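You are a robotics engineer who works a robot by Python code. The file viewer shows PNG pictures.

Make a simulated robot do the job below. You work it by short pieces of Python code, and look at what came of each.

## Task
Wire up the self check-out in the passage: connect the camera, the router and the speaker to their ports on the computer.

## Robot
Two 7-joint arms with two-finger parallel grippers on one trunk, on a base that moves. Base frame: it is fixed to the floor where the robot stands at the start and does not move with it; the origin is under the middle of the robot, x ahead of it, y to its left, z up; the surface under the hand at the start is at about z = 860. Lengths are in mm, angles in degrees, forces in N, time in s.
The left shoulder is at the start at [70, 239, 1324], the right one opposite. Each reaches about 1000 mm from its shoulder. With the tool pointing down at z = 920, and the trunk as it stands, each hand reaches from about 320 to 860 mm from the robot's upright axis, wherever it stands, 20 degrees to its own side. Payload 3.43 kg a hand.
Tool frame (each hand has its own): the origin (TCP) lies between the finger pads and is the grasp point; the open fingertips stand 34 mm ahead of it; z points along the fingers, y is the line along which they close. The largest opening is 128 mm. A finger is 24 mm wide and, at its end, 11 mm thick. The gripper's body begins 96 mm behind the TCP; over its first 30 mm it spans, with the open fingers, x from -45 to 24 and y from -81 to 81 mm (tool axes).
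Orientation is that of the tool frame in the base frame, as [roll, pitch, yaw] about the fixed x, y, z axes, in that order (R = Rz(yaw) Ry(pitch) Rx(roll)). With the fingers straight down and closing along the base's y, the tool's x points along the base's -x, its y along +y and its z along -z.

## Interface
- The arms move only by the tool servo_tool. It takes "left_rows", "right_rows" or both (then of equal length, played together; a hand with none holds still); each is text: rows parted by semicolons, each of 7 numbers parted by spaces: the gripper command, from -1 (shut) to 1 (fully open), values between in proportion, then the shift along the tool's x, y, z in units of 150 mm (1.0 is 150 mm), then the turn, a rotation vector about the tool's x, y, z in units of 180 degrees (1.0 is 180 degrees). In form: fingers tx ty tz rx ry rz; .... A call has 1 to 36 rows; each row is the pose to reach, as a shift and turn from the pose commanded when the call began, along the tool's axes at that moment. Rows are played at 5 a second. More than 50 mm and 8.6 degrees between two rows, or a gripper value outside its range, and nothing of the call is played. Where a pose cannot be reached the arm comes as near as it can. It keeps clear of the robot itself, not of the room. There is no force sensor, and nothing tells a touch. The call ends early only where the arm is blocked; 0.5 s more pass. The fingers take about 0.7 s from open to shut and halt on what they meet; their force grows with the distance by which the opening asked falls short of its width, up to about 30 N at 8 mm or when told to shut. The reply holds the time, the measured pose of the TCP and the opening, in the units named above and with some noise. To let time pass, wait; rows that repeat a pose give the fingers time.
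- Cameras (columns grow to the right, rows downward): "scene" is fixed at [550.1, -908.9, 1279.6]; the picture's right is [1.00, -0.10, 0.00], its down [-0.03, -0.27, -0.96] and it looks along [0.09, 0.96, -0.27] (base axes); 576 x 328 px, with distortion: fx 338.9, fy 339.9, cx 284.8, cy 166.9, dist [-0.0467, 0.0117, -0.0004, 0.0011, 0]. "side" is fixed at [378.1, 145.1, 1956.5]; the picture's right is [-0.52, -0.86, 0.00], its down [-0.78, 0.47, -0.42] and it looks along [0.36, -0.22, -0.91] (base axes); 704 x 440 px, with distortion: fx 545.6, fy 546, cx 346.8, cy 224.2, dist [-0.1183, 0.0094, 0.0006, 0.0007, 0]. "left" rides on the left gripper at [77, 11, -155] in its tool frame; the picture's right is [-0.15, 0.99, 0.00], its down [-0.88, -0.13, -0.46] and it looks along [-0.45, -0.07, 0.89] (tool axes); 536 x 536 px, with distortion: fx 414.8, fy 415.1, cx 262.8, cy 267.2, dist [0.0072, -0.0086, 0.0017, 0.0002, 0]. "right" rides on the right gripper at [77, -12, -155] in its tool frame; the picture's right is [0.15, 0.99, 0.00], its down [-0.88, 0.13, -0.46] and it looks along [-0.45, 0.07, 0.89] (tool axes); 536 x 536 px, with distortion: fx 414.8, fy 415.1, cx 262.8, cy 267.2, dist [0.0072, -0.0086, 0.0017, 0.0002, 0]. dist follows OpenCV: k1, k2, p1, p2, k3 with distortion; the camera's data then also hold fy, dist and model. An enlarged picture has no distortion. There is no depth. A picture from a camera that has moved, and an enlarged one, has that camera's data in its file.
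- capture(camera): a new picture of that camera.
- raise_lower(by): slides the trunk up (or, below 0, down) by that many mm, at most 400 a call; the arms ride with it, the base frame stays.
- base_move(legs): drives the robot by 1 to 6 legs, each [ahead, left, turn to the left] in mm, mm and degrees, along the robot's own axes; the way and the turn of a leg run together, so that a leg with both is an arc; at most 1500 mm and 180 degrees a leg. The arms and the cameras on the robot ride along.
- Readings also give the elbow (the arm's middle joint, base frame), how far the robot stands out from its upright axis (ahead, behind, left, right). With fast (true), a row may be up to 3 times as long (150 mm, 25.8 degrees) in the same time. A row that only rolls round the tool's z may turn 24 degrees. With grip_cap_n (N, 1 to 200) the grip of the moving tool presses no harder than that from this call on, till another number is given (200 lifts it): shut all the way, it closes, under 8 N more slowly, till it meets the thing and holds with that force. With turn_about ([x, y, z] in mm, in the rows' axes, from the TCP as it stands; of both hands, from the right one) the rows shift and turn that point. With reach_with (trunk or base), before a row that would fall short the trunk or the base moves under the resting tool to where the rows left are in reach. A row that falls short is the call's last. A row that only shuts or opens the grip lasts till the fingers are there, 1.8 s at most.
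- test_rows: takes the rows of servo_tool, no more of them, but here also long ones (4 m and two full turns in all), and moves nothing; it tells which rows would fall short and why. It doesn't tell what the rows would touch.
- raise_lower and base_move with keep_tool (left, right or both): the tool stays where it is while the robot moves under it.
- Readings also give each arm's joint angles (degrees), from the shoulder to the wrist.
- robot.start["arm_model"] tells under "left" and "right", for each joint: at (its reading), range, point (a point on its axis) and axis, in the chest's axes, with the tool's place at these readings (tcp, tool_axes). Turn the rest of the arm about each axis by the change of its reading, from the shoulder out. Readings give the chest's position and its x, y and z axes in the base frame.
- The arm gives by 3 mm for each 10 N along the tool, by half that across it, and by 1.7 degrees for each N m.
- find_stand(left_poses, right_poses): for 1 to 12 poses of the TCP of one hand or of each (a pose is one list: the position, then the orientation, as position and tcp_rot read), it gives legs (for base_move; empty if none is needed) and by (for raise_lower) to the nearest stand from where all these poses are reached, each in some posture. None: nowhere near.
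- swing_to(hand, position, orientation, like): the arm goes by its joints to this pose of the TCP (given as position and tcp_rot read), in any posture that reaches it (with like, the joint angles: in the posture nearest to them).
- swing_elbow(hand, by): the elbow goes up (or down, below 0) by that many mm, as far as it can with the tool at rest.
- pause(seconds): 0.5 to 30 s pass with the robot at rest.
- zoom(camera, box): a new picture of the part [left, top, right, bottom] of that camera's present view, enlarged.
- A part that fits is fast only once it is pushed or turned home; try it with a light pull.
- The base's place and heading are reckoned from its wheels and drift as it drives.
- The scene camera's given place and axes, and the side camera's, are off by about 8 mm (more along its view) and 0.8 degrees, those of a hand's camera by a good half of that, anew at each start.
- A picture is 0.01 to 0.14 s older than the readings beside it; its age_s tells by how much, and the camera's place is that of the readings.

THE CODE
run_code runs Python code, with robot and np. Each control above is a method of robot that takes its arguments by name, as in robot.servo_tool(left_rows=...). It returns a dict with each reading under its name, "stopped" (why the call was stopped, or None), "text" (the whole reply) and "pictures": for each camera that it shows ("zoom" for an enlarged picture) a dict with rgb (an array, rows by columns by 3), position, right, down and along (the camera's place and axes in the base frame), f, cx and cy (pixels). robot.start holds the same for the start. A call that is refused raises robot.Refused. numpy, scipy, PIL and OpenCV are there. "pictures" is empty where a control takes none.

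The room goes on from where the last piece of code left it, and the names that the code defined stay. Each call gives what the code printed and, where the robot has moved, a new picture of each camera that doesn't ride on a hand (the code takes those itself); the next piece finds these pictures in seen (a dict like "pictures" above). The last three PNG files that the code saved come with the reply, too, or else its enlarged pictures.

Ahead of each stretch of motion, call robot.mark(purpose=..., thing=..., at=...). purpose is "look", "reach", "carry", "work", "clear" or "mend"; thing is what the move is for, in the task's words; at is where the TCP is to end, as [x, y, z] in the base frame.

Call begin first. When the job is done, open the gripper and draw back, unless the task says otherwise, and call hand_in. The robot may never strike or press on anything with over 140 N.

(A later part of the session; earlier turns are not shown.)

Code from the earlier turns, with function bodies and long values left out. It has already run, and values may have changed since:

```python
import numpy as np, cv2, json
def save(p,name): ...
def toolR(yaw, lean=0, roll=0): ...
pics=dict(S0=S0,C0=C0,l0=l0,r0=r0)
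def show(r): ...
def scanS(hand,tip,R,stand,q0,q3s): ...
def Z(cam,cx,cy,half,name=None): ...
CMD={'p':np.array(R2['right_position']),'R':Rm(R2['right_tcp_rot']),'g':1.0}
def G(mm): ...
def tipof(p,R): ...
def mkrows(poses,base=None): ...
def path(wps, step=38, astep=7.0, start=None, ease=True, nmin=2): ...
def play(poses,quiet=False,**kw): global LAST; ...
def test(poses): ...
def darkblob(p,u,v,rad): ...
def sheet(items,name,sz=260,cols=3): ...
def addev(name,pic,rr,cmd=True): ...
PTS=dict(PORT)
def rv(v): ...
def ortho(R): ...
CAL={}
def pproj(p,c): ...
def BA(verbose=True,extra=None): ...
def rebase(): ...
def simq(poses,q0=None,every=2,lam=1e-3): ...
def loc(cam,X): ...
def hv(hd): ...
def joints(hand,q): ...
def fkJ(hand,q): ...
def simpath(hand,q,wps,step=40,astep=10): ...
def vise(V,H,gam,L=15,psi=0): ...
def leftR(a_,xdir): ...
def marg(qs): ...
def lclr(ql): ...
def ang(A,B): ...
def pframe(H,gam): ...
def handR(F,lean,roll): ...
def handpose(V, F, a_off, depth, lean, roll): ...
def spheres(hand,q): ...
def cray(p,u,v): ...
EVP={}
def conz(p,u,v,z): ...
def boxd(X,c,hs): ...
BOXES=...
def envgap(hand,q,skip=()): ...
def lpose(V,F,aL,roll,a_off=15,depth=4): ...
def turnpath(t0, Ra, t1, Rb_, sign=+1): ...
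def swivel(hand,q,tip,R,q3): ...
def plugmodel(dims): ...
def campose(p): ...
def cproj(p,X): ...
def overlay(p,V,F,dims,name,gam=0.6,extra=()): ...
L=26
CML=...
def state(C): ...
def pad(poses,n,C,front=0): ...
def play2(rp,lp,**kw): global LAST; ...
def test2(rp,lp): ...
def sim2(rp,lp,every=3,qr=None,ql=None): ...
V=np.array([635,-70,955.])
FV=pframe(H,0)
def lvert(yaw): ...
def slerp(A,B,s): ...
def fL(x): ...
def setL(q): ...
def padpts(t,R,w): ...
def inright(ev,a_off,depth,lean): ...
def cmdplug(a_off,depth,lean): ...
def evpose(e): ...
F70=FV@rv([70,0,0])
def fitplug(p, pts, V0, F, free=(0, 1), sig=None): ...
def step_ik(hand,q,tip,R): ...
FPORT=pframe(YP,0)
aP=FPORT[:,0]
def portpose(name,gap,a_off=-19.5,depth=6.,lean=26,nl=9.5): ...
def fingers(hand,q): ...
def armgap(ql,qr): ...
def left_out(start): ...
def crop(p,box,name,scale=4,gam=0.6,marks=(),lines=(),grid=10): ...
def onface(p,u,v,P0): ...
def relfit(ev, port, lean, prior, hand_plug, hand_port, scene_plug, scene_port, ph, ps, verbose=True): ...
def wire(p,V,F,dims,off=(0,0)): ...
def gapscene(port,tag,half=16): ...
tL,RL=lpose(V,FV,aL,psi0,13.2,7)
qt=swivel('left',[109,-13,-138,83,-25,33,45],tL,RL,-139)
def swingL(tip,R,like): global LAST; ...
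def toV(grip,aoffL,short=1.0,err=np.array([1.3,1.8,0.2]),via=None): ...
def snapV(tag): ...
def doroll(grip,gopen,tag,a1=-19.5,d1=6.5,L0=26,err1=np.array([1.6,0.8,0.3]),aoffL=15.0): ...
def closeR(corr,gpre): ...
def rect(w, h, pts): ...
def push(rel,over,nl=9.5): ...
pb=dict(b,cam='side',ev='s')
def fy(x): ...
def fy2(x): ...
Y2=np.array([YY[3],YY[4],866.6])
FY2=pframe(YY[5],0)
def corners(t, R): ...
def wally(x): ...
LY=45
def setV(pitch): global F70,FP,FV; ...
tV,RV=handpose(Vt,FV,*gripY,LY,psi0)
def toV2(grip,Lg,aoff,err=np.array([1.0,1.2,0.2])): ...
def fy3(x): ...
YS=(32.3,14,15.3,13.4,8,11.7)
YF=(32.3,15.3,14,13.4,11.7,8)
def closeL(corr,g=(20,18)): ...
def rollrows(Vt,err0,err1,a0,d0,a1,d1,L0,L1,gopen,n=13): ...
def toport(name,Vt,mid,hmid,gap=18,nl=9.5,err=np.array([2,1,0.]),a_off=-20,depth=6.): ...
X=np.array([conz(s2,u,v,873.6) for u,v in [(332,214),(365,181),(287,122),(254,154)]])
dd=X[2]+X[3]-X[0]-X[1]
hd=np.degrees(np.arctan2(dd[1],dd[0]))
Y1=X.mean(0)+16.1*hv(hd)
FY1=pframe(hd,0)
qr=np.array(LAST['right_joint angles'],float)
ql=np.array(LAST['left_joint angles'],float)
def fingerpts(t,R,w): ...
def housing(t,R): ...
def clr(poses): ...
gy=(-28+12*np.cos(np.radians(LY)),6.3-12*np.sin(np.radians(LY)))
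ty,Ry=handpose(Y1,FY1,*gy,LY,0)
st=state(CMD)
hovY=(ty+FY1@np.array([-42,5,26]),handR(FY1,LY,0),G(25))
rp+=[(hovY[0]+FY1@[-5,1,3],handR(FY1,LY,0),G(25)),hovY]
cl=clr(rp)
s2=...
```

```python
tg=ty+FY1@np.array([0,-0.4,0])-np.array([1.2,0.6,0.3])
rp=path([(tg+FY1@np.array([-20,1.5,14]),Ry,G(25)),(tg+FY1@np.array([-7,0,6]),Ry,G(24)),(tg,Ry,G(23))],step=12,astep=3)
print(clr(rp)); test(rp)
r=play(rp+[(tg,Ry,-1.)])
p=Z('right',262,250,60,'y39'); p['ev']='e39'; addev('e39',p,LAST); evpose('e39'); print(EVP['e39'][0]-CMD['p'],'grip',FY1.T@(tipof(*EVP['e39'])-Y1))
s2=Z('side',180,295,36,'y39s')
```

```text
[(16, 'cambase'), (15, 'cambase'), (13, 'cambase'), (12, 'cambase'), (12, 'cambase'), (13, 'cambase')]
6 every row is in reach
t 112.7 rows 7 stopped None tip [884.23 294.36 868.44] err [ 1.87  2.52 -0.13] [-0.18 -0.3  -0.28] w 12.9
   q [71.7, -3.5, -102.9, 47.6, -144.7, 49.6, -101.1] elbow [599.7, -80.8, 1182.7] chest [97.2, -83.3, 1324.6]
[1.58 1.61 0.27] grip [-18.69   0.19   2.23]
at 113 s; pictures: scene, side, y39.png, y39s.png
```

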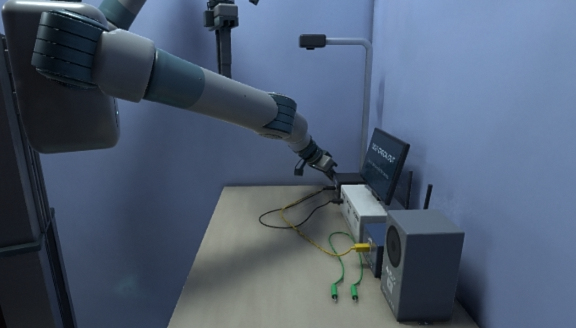

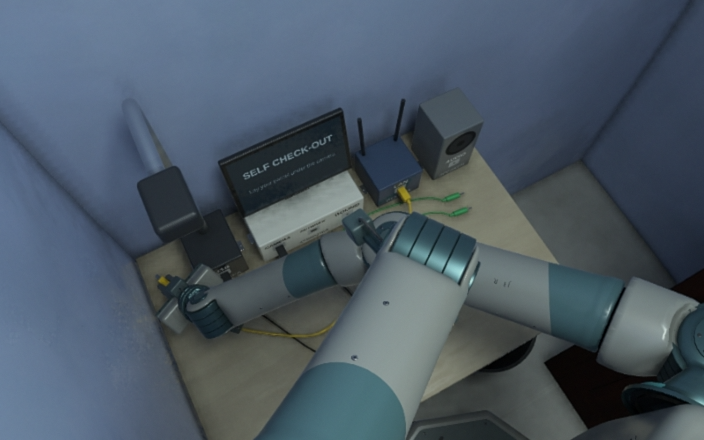

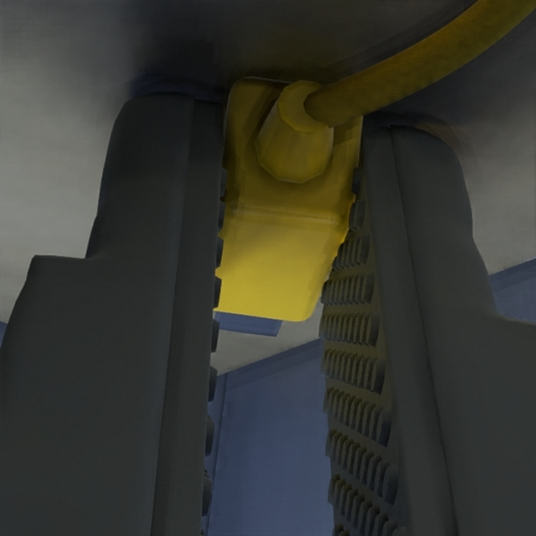

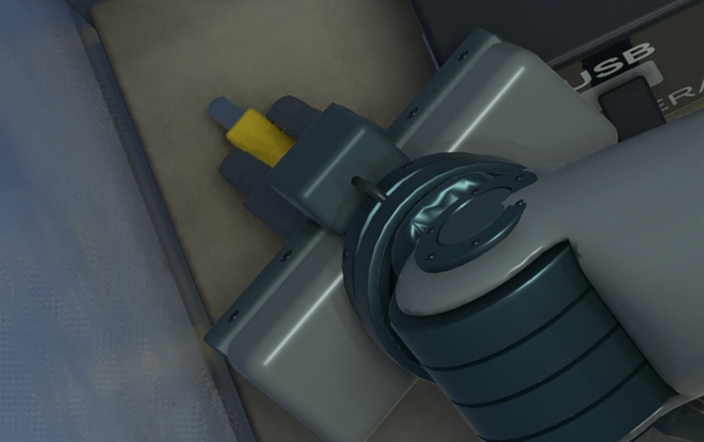

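```python
gripY=(-15.8,-1.2); st=state(CMD)
sby=(np.array([615,-116,928.]),toolR(30,27,-2),-1.)
rp=path([(st[0]+FY1@np.array([-16,2,16]),Ry,-1.),(st[0]+FY1@np.array([-62,8,42]),handR(FY1,45,0),-1.),(np.array([768,215,955]),toolR(19,42,2),-1.),(np.array([690,40,965]),toolR(18,32,3),-1.),sby],step=30,astep=6)
qr_,_=sim2(rp,pad([],len(rp),CML),every=4); test(rp); cl=clr([(t,R,G(13)) for t,R,g in rp]); print(cl[:9])
ql0=np.array(LAST['left_joint angles'],float)
gaps=[round(armgap(ql0+(qt-ql0)*s,qr_)) for s in np.linspace(0,1,9)]; print(gaps)
if min(cl)[0]>=12:
    robot.mark(purpose='carry',thing='router lead: second yellow LAN plug to the left hand, to be turned flat',at=list(tV-34*RV[:,2]))
    r=play(rp)
    s=Z('scene',300,222,50,'y40c')
```

```text
0 R [  73   -2 -103   53 -145   52 -100] (18, 'wall') L [ 146    4 -116  113  -37   61   76] (31, 'wall') gap 65 dq 5.0 1.0 err 0.0 0.0
4 R [  78    8 -101   85 -146   73  -87] (68, 'wall') L [ 146    4 -116  113  -37   61   76] (31, 'wall') gap 99 dq 7.0 0.0 err 0.0 0.0
8 R [  79   20 -100  107 -142   82  -81] (146, 'head') L [ 146    4 -116  113  -37   61   76] (31, 'wall') gap 68 dq 5.0 0.0 err 0.0 0.0
12 R [  80   34 -101  126 -138   84  -80] (181, 'speaker') L [ 146    4 -116  113  -37   61   76] (31, 'wall') gap 29 dq 4.0 0.0 err 0.0 0.0
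16 R [  78   48 -107  139 -143   81  -87] (194, 'speaker') L [ 146    4 -116  113  -37   61   76] (31, 'wall') gap 92 dq 3.0 0.0 err 0.0 0.0
18 R [  77   52 -110  142 -146   80  -89] (204, 'speaker') L [ 146    4 -116  113  -37   61   76] (31, 'wall') gap 120 dq 1.0 0.0 err 0.3 0.0
min [np.float64(28.968944920414472), (18, 'wall'), (31, 'wall')]
19 every row is in reach
[(19, 'cambase'), (23, 'cambase'), (28, 'cambase'), (27, 'cambase'), (35, 'cambase'), (52, 'cambase'), (65, 'cambase'), (76, 'cambase'), (87, 'cambase')]
[122, 93, 72, 62, 61, 57, 63, 80, 67]
t 117.5 rows 19 stopped None tip [ 615.33 -116.92  927.56] err [ 0.2  -0.8  -0.48] [-0.06 -0.17 -0.39] w 12.9
   q [76.8, 52.1, -108.7, 142.9, -146.2, 81.3, -89.0] elbow [622.1, -476.3, 1244.4] chest [96.3, -86.3, 1320.5]
at 118 s; pictures: scene, side, y40c.png
```

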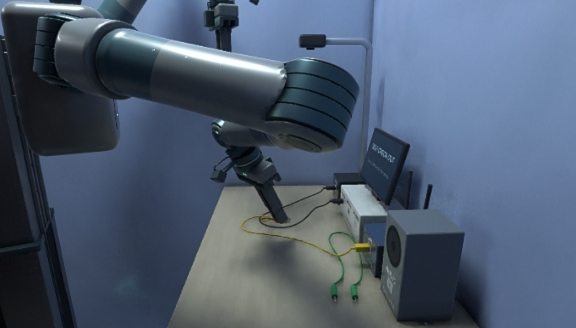

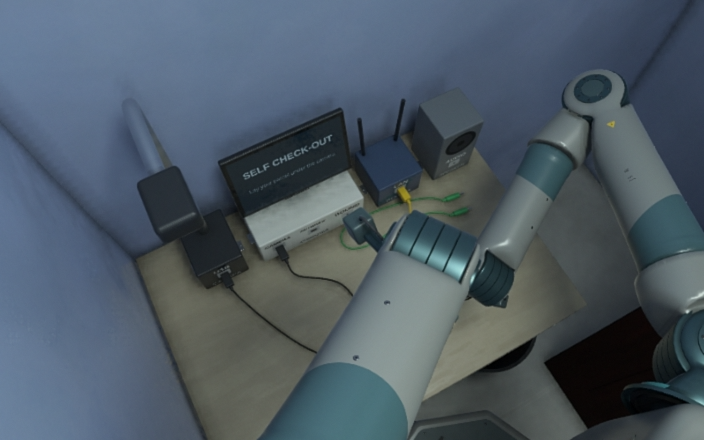

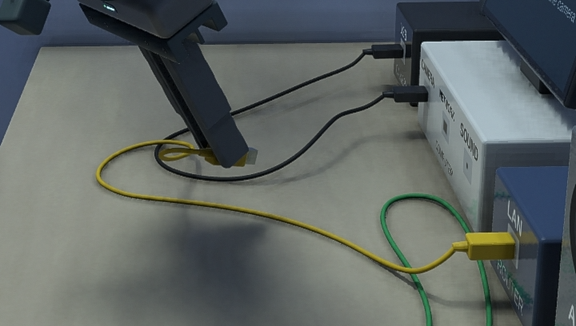

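```python
robot.mark(purpose='reach',thing='router lead: left hand to take the nose of the second yellow LAN plug',at=list(tL-34*RL[:,2]))
r=swingL(tL,RL,qt)
Vt,wp=toV2(gripY,LY,17.3,err=np.array([1.0,0.0,0.2]))
rp=path(wp,step=16,astep=5); test(rp)
robot.mark(purpose='carry',thing='router lead: second yellow LAN plug to the left hand, to be turned flat',at=list(wp[-1][0]-34*wp[-1][1][:,2]))
r=play(rp)
p,q,s,s2=snapV('v41')
Vp,Fp=inright('v41',*gripY,LY); print('left tips in plug frame',Fp.T@(tipof(*q['tool'])-Vp))
overlay(q,Vp,Fp,YS,'o1.png',extra=padpts(*q['tool'],26.6)); crop(s,(130,70,380,200),'c1.png',scale=4,marks=[cproj(s,X) for X in padpts(*q['tool'],26.6)])
```

```text
swing t 120.1 stopped None tip [648.62 -67.26 947.68] err [ 0.57  0.08 -0.77] [-0.12  0.1  -0.12] w 25.6 q [107.4, -11.0, -137.8, 83.2, -25.2, 33.5, 45.3] elbow [483.3, 216.5, 1424.2] chest [97.5, -85.8, 1323.1] right [603.2, -120.7, 957.6] 12.9
6 every row is in reach
t 121.9 rows 6 stopped None tip [620.42 -70.95 965.92] err [1.87 1.01 0.62] [ 0.26 -0.16  0.09] w 12.9
   q [88.3, 26.9, -114.1, 136.1, -127.2, 101.8, -72.0] elbow [673.6, -290.5, 1300.5] chest [99.1, -85.3, 1323.5]
right ev-cmd [1.28 1.07 1.34]
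left ev-cmd [ 0.42 -1.21  0.42]
left tips in plug frame [16.54 -2.03 -8.51]
at 122 s; pictures: scene, side, o1.png, c1.png
```

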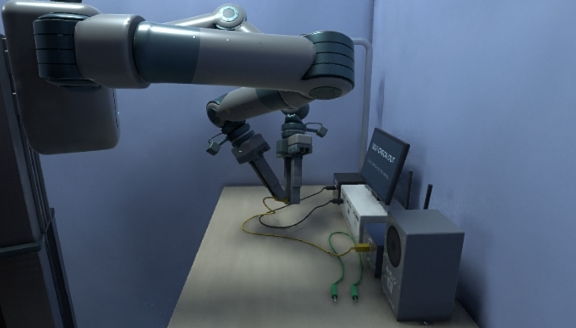

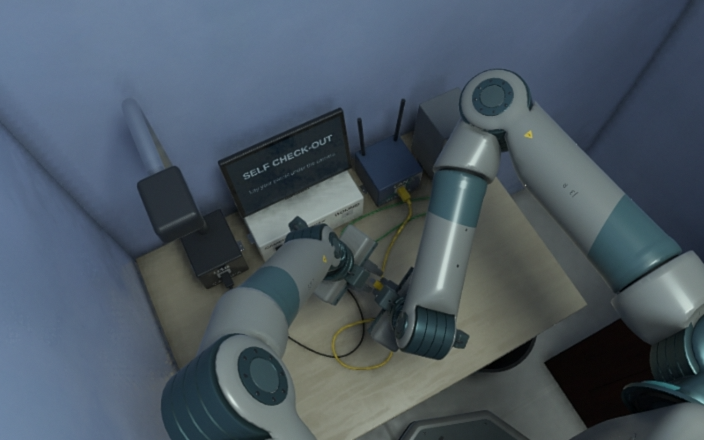

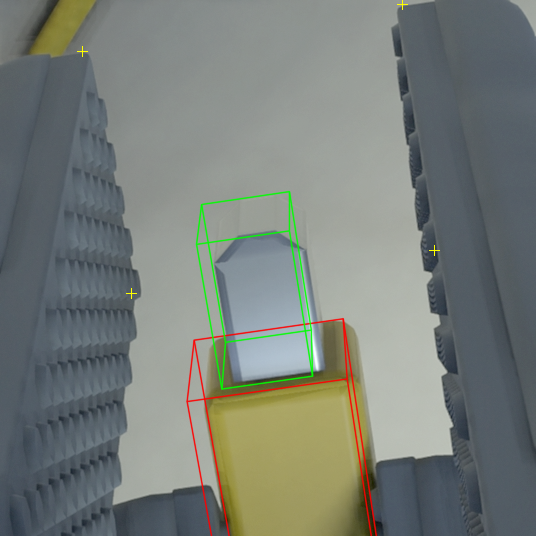

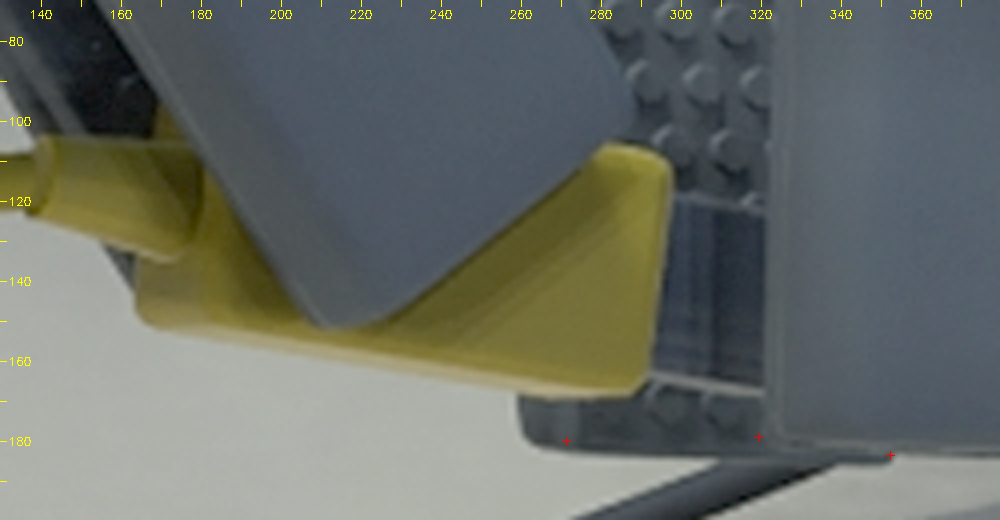

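```python
robot.mark(purpose='work',thing='router lead: turn the second yellow LAN plug flat between the hands',at=list(handpose(Vt,FV,-20.5,7.5,L,70)[0]-34*handR(FV,L,70)[:,2]))
L1=LAST
r=closeL([0,-0.7,0],g=(22,20))
s2=Z('side',*loc('side',V),20,'v42s'); s=Z('scene',*loc('scene',V),16,'v42c')
LHIST=[L1,LAST]
if 6<LAST['left_width']<8.3:
    Vt,rp=doroll((-16.0,-1.0),33,'',a1=-20.0,d1=7.2,L0=LY,aoffL=16.8,err1=np.array([0.8,0.8,0.7]))
    test(rp)
    r=play(rp); print(r['left_width'],r['left_elbow'])
    p=Z('right',262,250,60); p['ev']='v43'; pics['v43r']=p; addev('v43',p,LAST); evpose('v43'); print(EVP['v43'][0]-CMD['p'],F70.T@(tipof(*EVP['v43'])-Vt))
    overlay(p,Vt,F70,YF,'o1.png')
```

```text
t 122.8 rows 3 stopped None
  right tip [621.42 -71.55 965.15] err [ 2.73  1.02 -0.32] [0.23 0.05 0.13] w 12.9
     q [88.3, 27.2, -114.1, 136.1, -127.3, 101.6, -72.2] elbow [676.8, -296.2, 1300.1]
  left tip [648.42 -69.26 948.48] err [ 0.37 -1.92  0.03] [-0.12  0.1  -0.12] w 7.1
     q [107.7, -11.7, -138.7, 83.1, -23.3, 33.1, 44.1] elbow [482.1, 209.0, 1428.6]
Vt [634.29 -70.56 959.94] cmd err [ 1.06 -1.43  0.22]
14 every row is in reach
t 126.7 rows 14 stopped None tip [616.17 -70.37 963.45] err [ 3.45 -0.23  0.6 ] [-0.09 -0.07 -0.22] w 33.0
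   q [68.1, 71.9, -109.4, 125.2, -128.9, -1.1, -75.0] elbow [530.9, -598.3, 1254.6] chest [99.1, -86.1, 1324.5]
7.1 [482.9, 213.6, 1426.2]
[ 2.81 -0.1   0.57] [-18.23  -0.11  -5.7 ]
at 127 s; pictures: scene, side, v42s.png, v42c.png, o1.png
```

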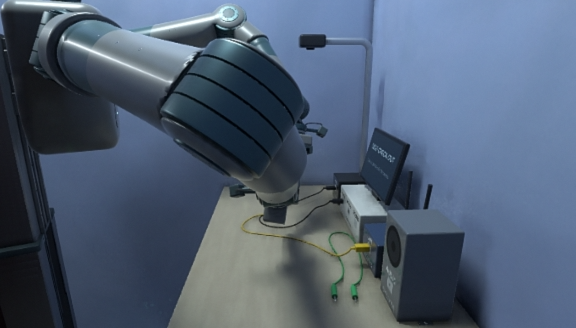

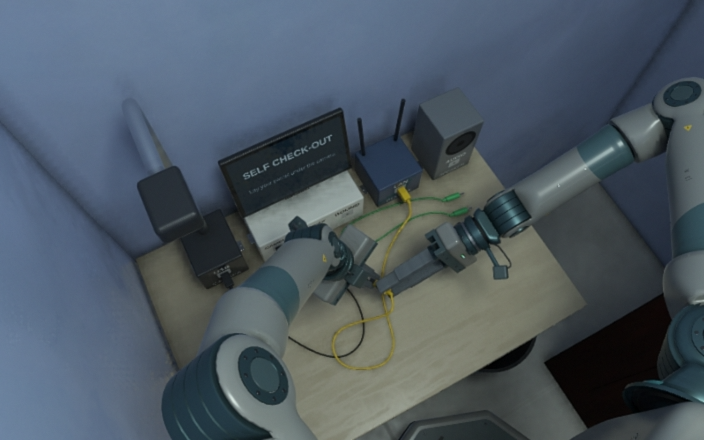

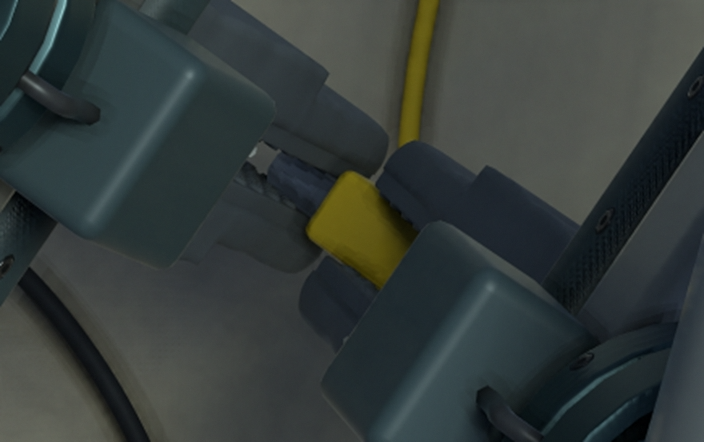

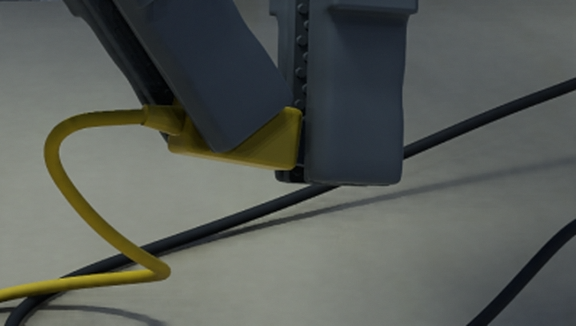

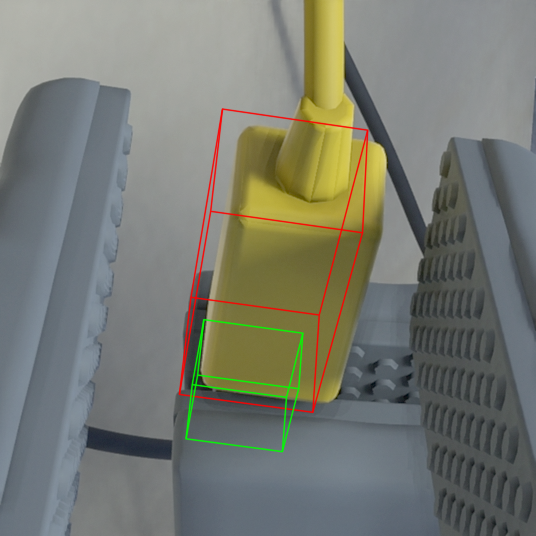

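```python
r=closeR([-1.0,2.1,-0.8],20)
gF=(-19.6,6.8)
PTS['c_net'][2]=903.8
rp,lp=toport('c_net',Vt,[685,-55,945],6,nl=13.4,gap=17,err=np.array([2.5,1.2,-0.5]),a_off=gF[0],depth=gF[1])
sim2(rp,lp,every=4); test2(rp,lp)
if 14<LAST['right_width']<16.5:
    robot.mark(purpose='carry',thing="router lead: second yellow LAN plug to the computer's NETWORK port",at=list(rp[-1][0]-34*rp[-1][1][:,2]))
    r=play2(rp,lp)
    ph=Z('right',255,290,32,'i44d'); ph['ev']='i44'; addev('i44',ph,LAST); evpose('i44'); print(EVP['i44'][0]-CMD['p'])
    ps=gapscene('c_net','i44c',17); crop(ps,(150,100,380,240),'c1.png',scale=4)
```

```text
t 128.6 rows 3 stopped None
  right tip [613.58 -68.41 965.46] err [1.77 0.34 0.6 ] [ 0.14  0.1  -0.15] w 14.7
     q [67.8, 71.9, -108.7, 125.6, -128.8, -0.6, -74.9] elbow [530.0, -597.5, 1253.3]
  left tip [648.35 -68.87 948.49] err [ 0.37 -1.52  0.03] [-0.15  0.2  -0.22] w 7.1
     q [107.5, -11.5, -138.7, 82.9, -23.4, 33.3, 43.8] elbow [482.9, 213.6, 1426.2]
0 R [  70   72 -111  125 -129   -2  -75] (117, 'wardrobe') L [ 107  -12 -139   82  -23   34   44] (66, 'head') gap 70 dq 3.0 1.0 err 0.2 0.1
4 R [  66   73 -104  128 -129    6  -75] (108, 'wardrobe') L [ 129  -16 -140   93  -23   40   53] (89, 'head') gap 118 dq 7.0 7.0 err 0.1 0.0
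8 R [  65   66  -92  136 -138   45  -69] (148, 'wardrobe') L [ 150  -10 -134  107  -21   47   56] (100, 'head') gap 149 dq 9.0 5.0 err 0.0 0.0
12 R [  72   47  -96  126 -138   74  -70] (164, 'comp') L [ 159   -4 -129  113  -18   52   57] (113, 'wall') gap 104 dq 7.0 0.0 err 0.0 0.0
16 R [  75   34  -99  107 -133   83  -75] (105, 'comp') L [ 159   -4 -129  113  -18   52   57] (113, 'wall') gap 129 dq 2.0 0.0 err 0.0 0.0
min [np.float64(69.0443891431822), (102, 'wardrobe'), (66, 'head')]
17 every row is in reach
t 133.5 rows 17 stopped None
  right tip [767.32 -27.99 897.32] err [ 3.31  0.91 -0.16] [-0.08  0.1  -0.09] w 14.7
     q [75.8, 34.1, -99.7, 107.6, -132.7, 83.4, -74.2] elbow [658.9, -347.5, 1227.7]
  left tip [ 476.08    4.57 1261.9 ] err [-1.9 -3.3 -0.1] [-0.22  0.03  0.1 ] w 25.8
     q [147.1, 4.4, -115.2, 113.5, -36.7, 60.2, 76.8] elbow [295.2, 254.6, 1675.6]
[ 2.23  1.15 -0.17]
at 133 s; pictures: scene, side, i44d.png, c1.png
```

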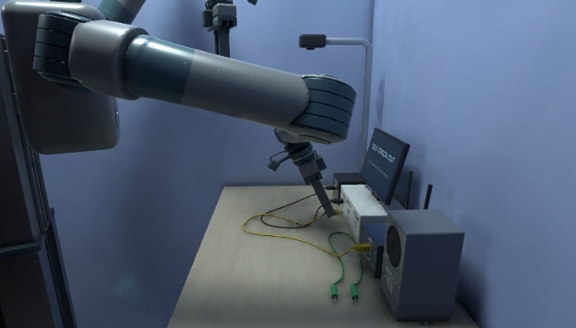

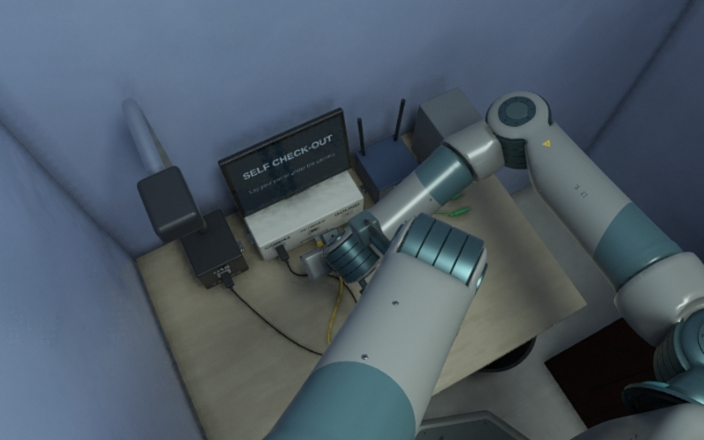

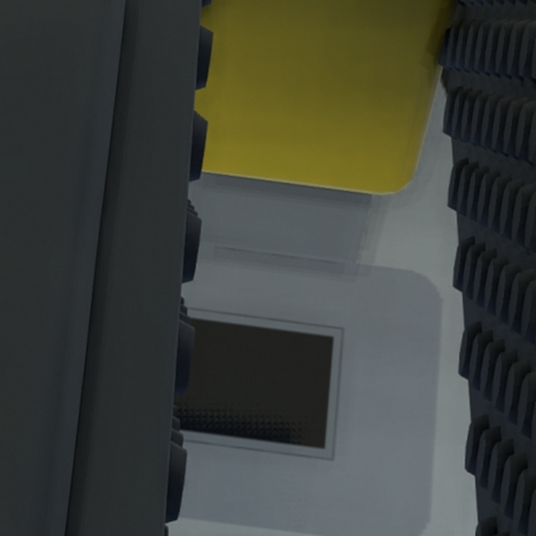

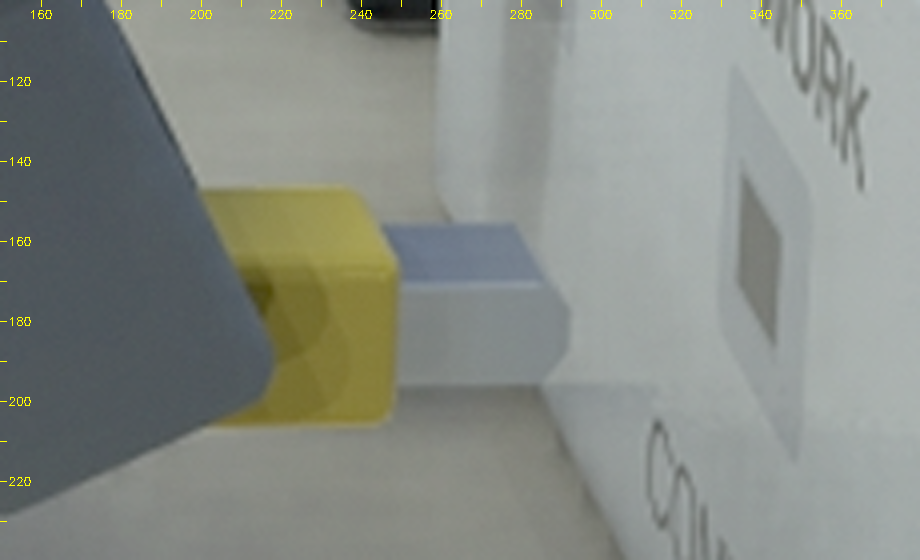

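```python
ph=pics['i44d']; ps=pics['i44c']
print(ph['rgb'].shape,ps['rgb'].shape,ph.get('ev'),ps.get('ev'))
save(ph,'a.png'); save(ps,'b.png')
print(LAST['text'])
```

```text
(536, 536, 3) (326, 576, 3) i44 c
time: 133.5
left_position: [476.1, 4.7, 1295.9]
left_tcp_rot: [179.8, 0.1, 18.1]
left_width: 25.8
left_joint angles: [147.1, 4.4, -115.2, 113.5, -36.7, 60.2, 76.8]
left_elbow: [295.2, 254.6, 1675.6]
right_position: [752.5, -27.1, 927.9]
right_tcp_rot: [-179.9, 25.9, 176.8]
right_width: 14.7
right_joint angles: [75.8, 34.1, -99.7, 107.6, -132.7, 83.4, -74.2]
right_elbow: [658.9, -347.5, 1227.7]
left joints allow a turn about the tool's z of: [280.0, -140.0]
right joints allow a turn about the tool's z of: [280.0, -120.0]
trunk travel left (down, up): [-804.0, 136.0]
robot x, y, heading: [92.6, -83.2, 21.6]
stands out: [665.0, 299.0, 322.0, 527.0]
chest position: [97.3, -85.3, 1324.1]
chest axes: [[0.929, 0.37, -0.0038], [-0.37, 0.929, 0.001], [0.0039, 0.0005, 1.0]]
at 133 s; pictures: a.png, b.png
```

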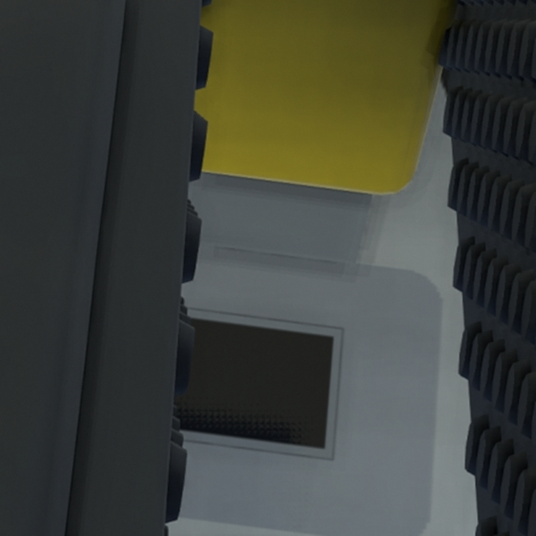

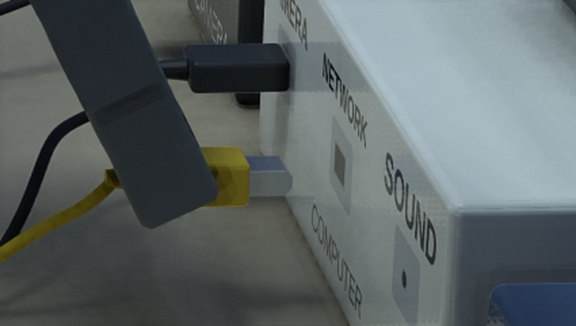

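```python
evpose('i44')
hp44=[((11.07,5.85,4),356,262)]
hport=rect(13.1,9.15,[None,(333,337),(324,448),None])+rect(14.5,10.5,[None,(343,328),(333,460),None])
splug=[((11.07,-5.85,4),286,170.7),((11.07,-5.85,-4),285,196),((11.07,5.85,4),278.5,155.7)]
sport=rect(13.1,9.15,[(343.7,187),(334,168.5),(335.2,142.5),(345,160)])
fit=relfit('i44','c_net',26,[-20.5,0,-6.5],hp44,hport,splug,sport,ph,ps)
print(fit['grip'])
crop(ph,(170,150,450,480),'a.png',3,gam=0.8)
```

```text
x [ 0.57  0.23 -2.3   0.45 -0.83 -0.03  0.91  5.54  1.08  0.1 ] 
res [-0.42 -0.04 -0.04 -0.6  -0.22  0.67  0.28  0.55  0.04 -0.44  0.31  0.18 -0.24 -0.4  -0.25 -0.22 -0.29  0.52 -0.1   1.9   0.27 -0.75  0.02 -1.28]
port - plug face (port axes) [28.39 -0.13  3.21] plug axis [57.3   0.07 -0.51] roll -0.11275467873750294
[-21.07  -0.23  -4.2 ]
at 133 s; pictures: a.png
```

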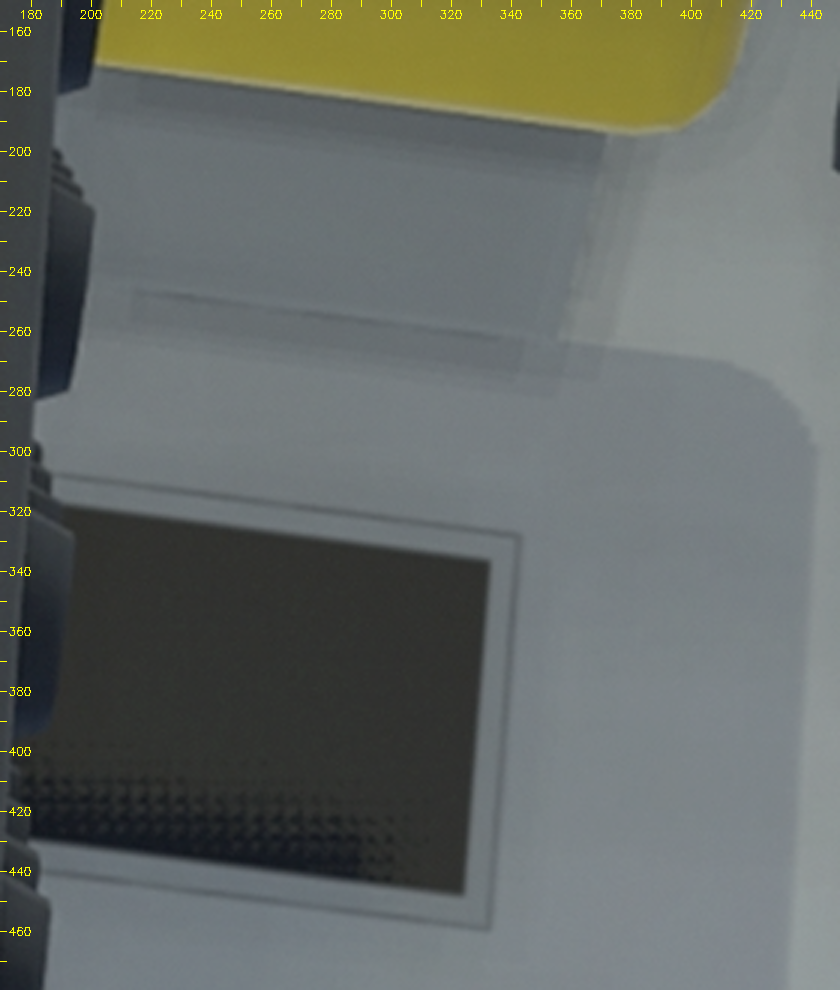

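```python
rel=fit['rel']; st=state(CMD)
adv=rel[0]-13.4-3.5
tgt=st[0]+FPORT@np.array([adv,rel[1],rel[2]])
robot.mark(purpose="carry",thing="yellow network plug to the computer's NETWORK port",at=[float(v) for v in tgt-34*st[1][:,2]])
rows=[(st[0]+FPORT@np.array([adv*a,rel[1]*b,rel[2]*b]),st[1],-1.) for a,b in [(.25,.5),(.6,.9),(.88,1),(1,1)]]
r=play(rows)
ph=Z('right',255,290,32); ph['ev']='i45'; addev('i45',ph,LAST); evpose('i45'); pics['i45d']=ph
ps=gapscene('c_net','i45c',13)
crop(ph,(150,150,450,480),'a.png',3,gam=0.8); crop(ps,(200,80,420,240),'b.png',4,gam=.8)
```

```text
t 134.7 rows 4 stopped None tip [778.02 -27.59 900.52] err [ 2.54  2.07 -0.17] [-0.08  0.1  -0.09] w 14.7
   q [76.3, 34.3, -99.4, 106.1, -132.0, 82.5, -75.8] elbow [657.2, -349.7, 1231.8] chest [97.4, -85.3, 1324.1]
at 135 s; pictures: scene, side, a.png, b.png
```

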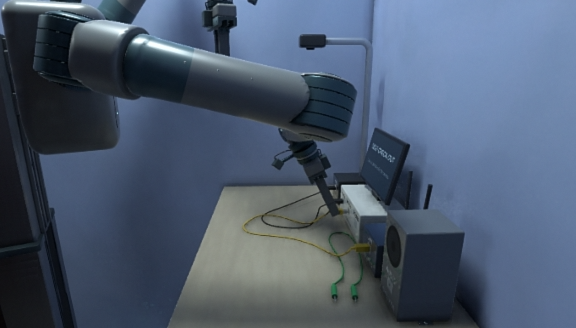

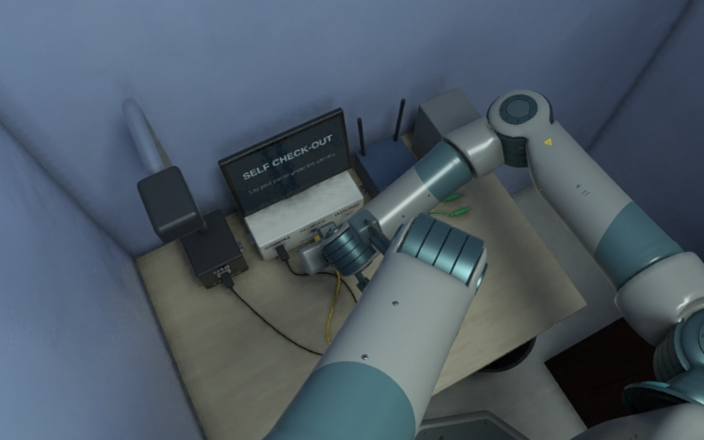

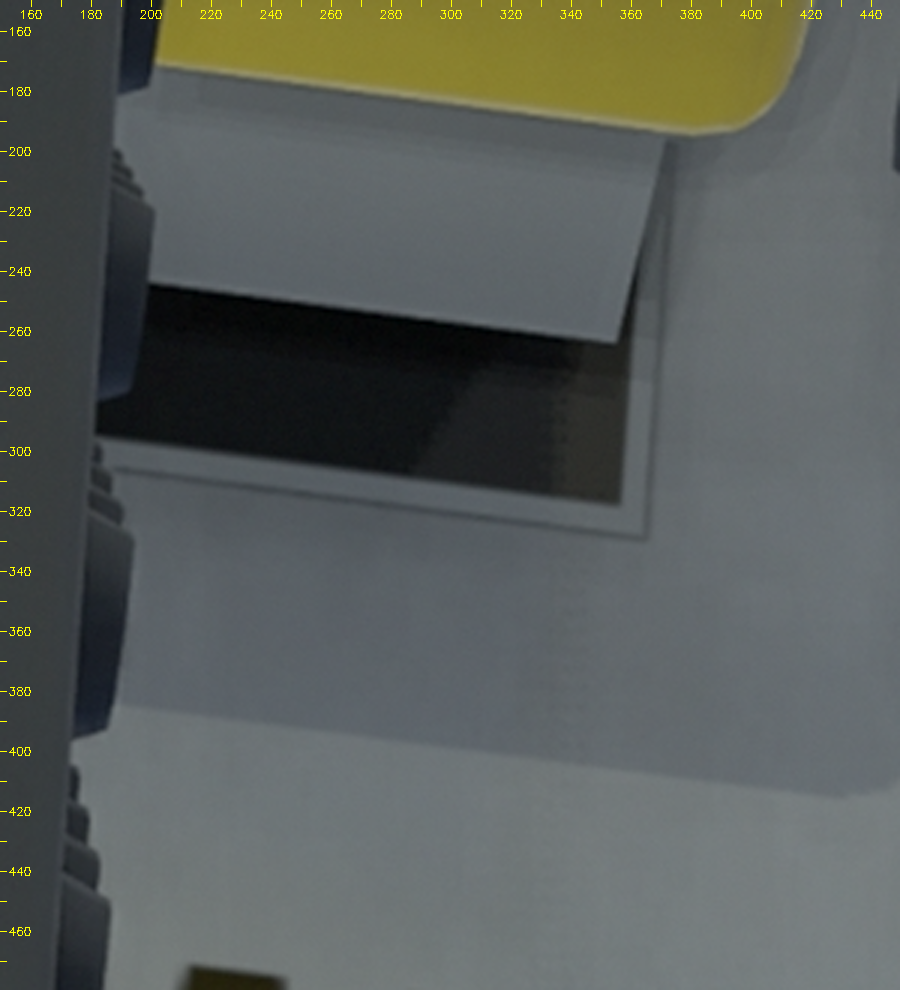

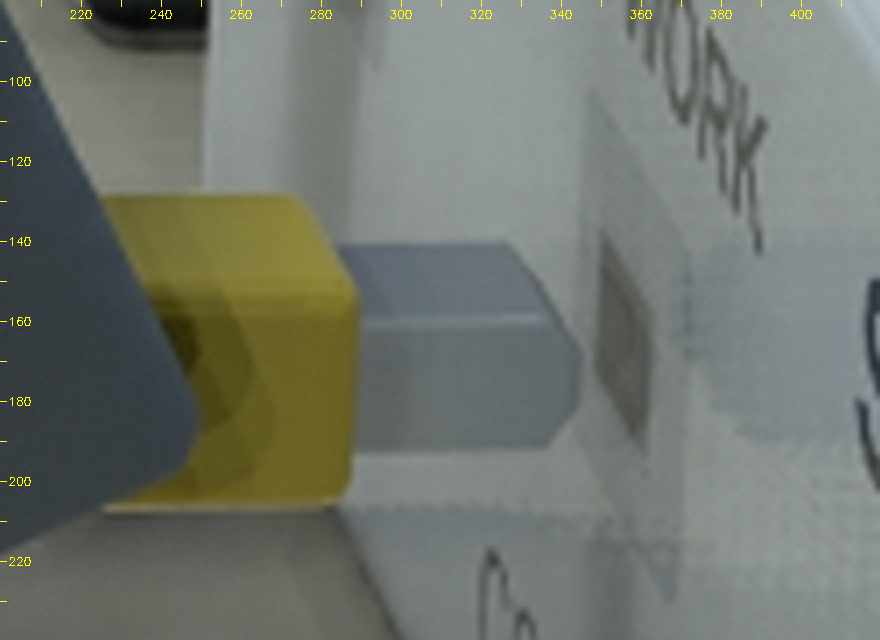

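```python
fit=relfit('i45','c_net',26,fit['grip'],[((11.07,5.85,4),355,264)],
  rect(13.1,9.15,[None,None,(356.5,318),None])+rect(14.5,10.5,[None,None,(365.5,329.5),None]),
  [((11.07,-5.85,4),337,159.5),((11.07,-5.85,-4),336,191.5),((11.07,5.85,4),326.5,140.5)],
  rect(13.1,9.15,[(361.5,193.5),(348.5,170),(350,136),(363,158)]),ph,ps)
print(fit['grip'])
```

```text
x [ 1.64  0.13 -1.11 -0.08 -0.37  1.08  0.03  6.32 -0.58 -0.  ] 
res [-0.31 -0.65 -0.17  0.81  0.24 -0.03  0.5  -0.13 -0.35  0.33  0.09 -1.19 -0.79  1.01 -0.09  2.06  0.47 -1.18 -0.15 -0.87]
port - plug face (port axes) [16.82  0.27  0.03] plug axis [57.3  -0.06  0.02] roll -0.07901619395249722
[-22.71  -0.36  -3.09]
at 135 s; pictures: none, as the robot has not moved
```

```python
rel=fit['rel']*np.array([1,.7,1])
base,Rp,rows=push(rel,7.0,13.4)
robot.mark(purpose="work",thing="push the yellow plug home into the computer's NETWORK port",at=[float(v) for v in rows[-1][0]-34*Rp[:,2]])
r=play(rows)
ph=Z('right',255,290,32); ps=gapscene('c_net','i46c',13)
save(ph,'a.png'); crop(ps,(200,80,420,240),'b.png',4,gam=.8)
```

```text
t 136.9 rows 10 stopped None tip [795.81 -29.05 901.36] err [-3.15  1.69  0.8 ] [-0.05  0.7   0.01] w 14.7
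   q [76.6, 34.4, -99.1, 102.8, -130.4, 80.4, -79.0] elbow [660.5, -347.1, 1233.7] chest [95.9, -85.8, 1323.8]
at 137 s; pictures: scene, side, a.png, b.png
```

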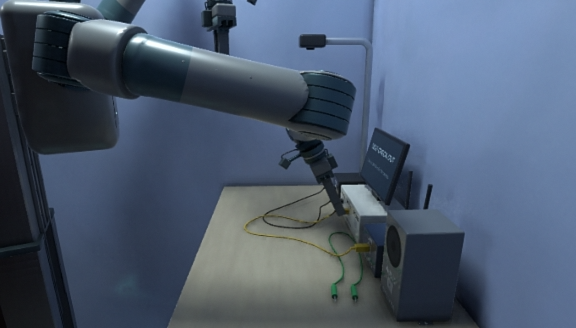

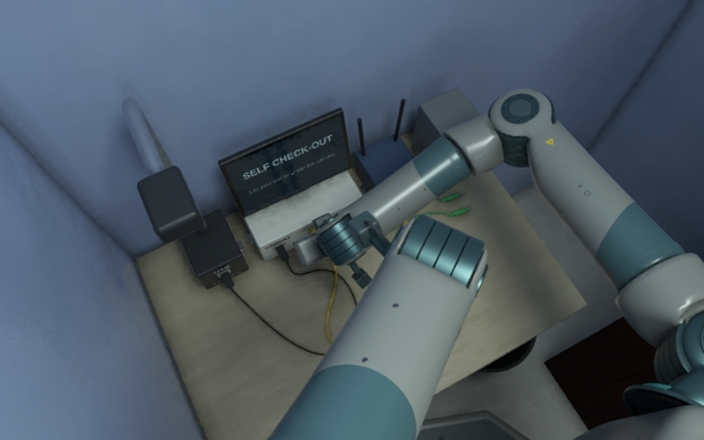

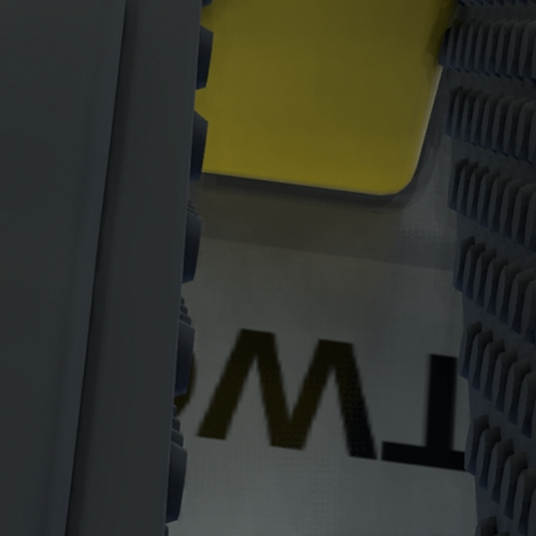

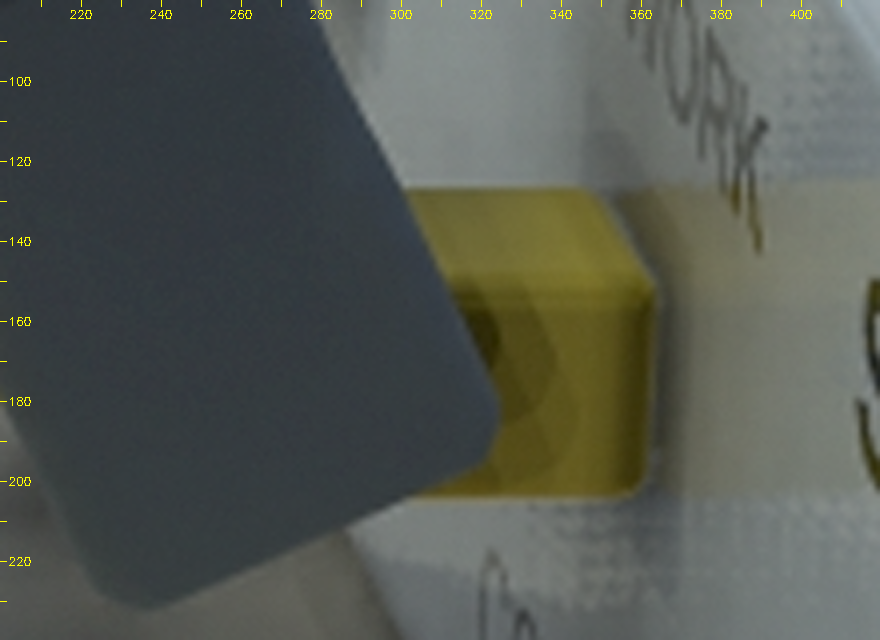

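```python
rows=[(base+aP*x,Rp,-1.) for x in [rel[0]+2,rel[0]-2.7,rel[0]-2.7]]
robot.mark(purpose="work",thing="light pull on the yellow plug in the NETWORK port",at=[float(v) for v in rows[-1][0]-34*Rp[:,2]])
r=play(rows)
ph=Z('right',255,290,32); ps=gapscene('c_net','i47c',13)
save(ph,'a.png'); crop(ps,(200,80,420,240),'b.png',4,gam=.8)
g1=Z('scene',345,270,45,'g1')
```

```text
t 137.6 rows 3 stopped None tip [793.74 -27.61 901.07] err [4.04 2.56 0.3 ] [-0.01 -0.1   0.05] w 14.7
   q [76.5, 34.5, -99.2, 104.0, -131.8, 81.0, -77.8] elbow [659.1, -351.5, 1232.5] chest [99.5, -85.5, 1324.3]
at 138 s; pictures: scene, side, a.png, b.png, g1.png
```

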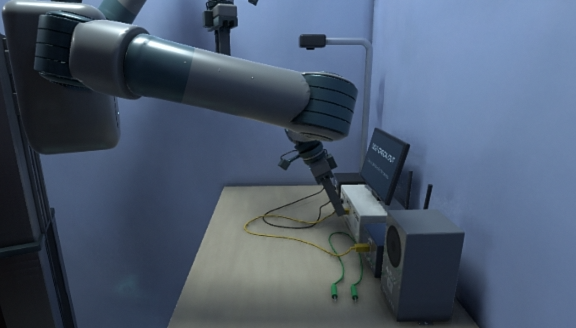

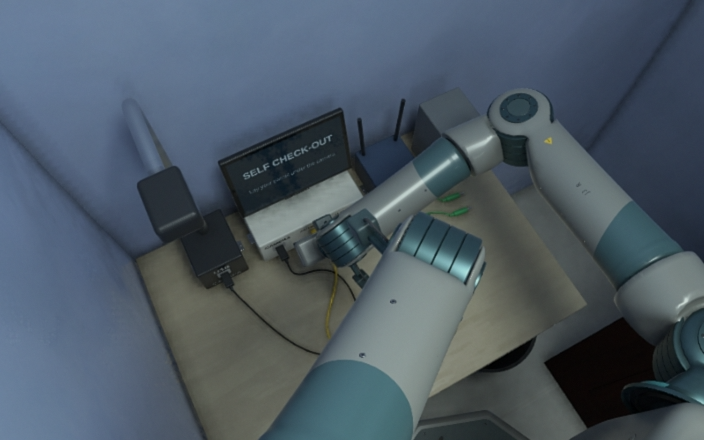

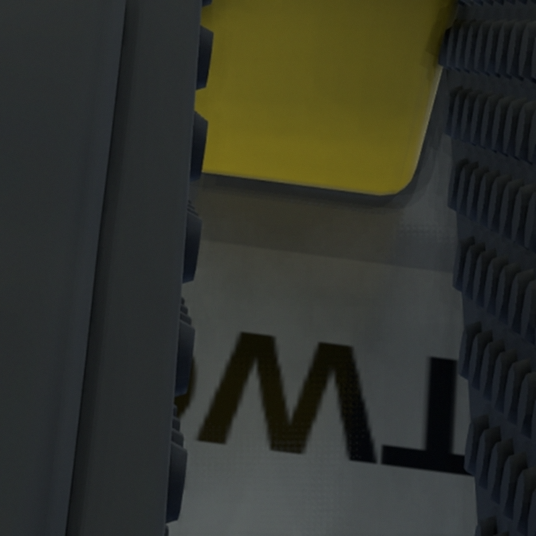

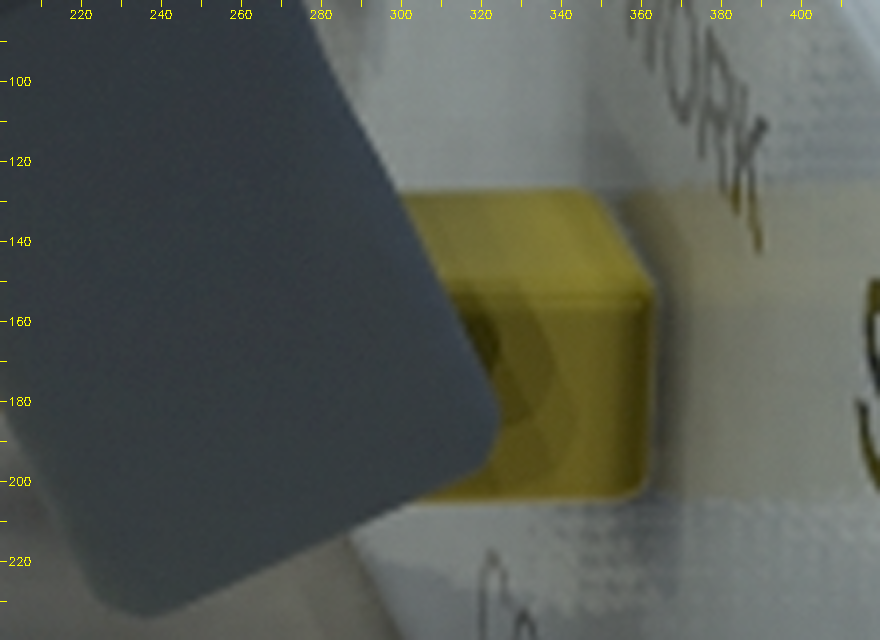

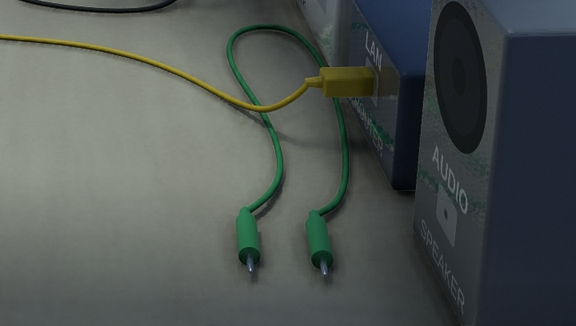

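```python
gs=Z('side',447,205,22,'gs'); gs['ev']='s'
gc=Z('scene',345,290,20,'gc'); gc['ev']='c'
print(CAL.keys(), CAL['F'].keys()); print(pics['i47c'].get('cam'))
crop(gs,(0,0,704,440),'a.png',2,gam=.7,grid=20); crop(gc,(140,40,440,300),'b.png',3,gam=.7)
g2=Z('side',420,230,70,'g2')
```

```text
dict_keys(['x', 'mt', 'mR', 'T', 'F', 'lt', 'lR']) dict_keys(['scene', 'side', 'left'])
scene
at 138 s; pictures: a.png, b.png, g2.png
```

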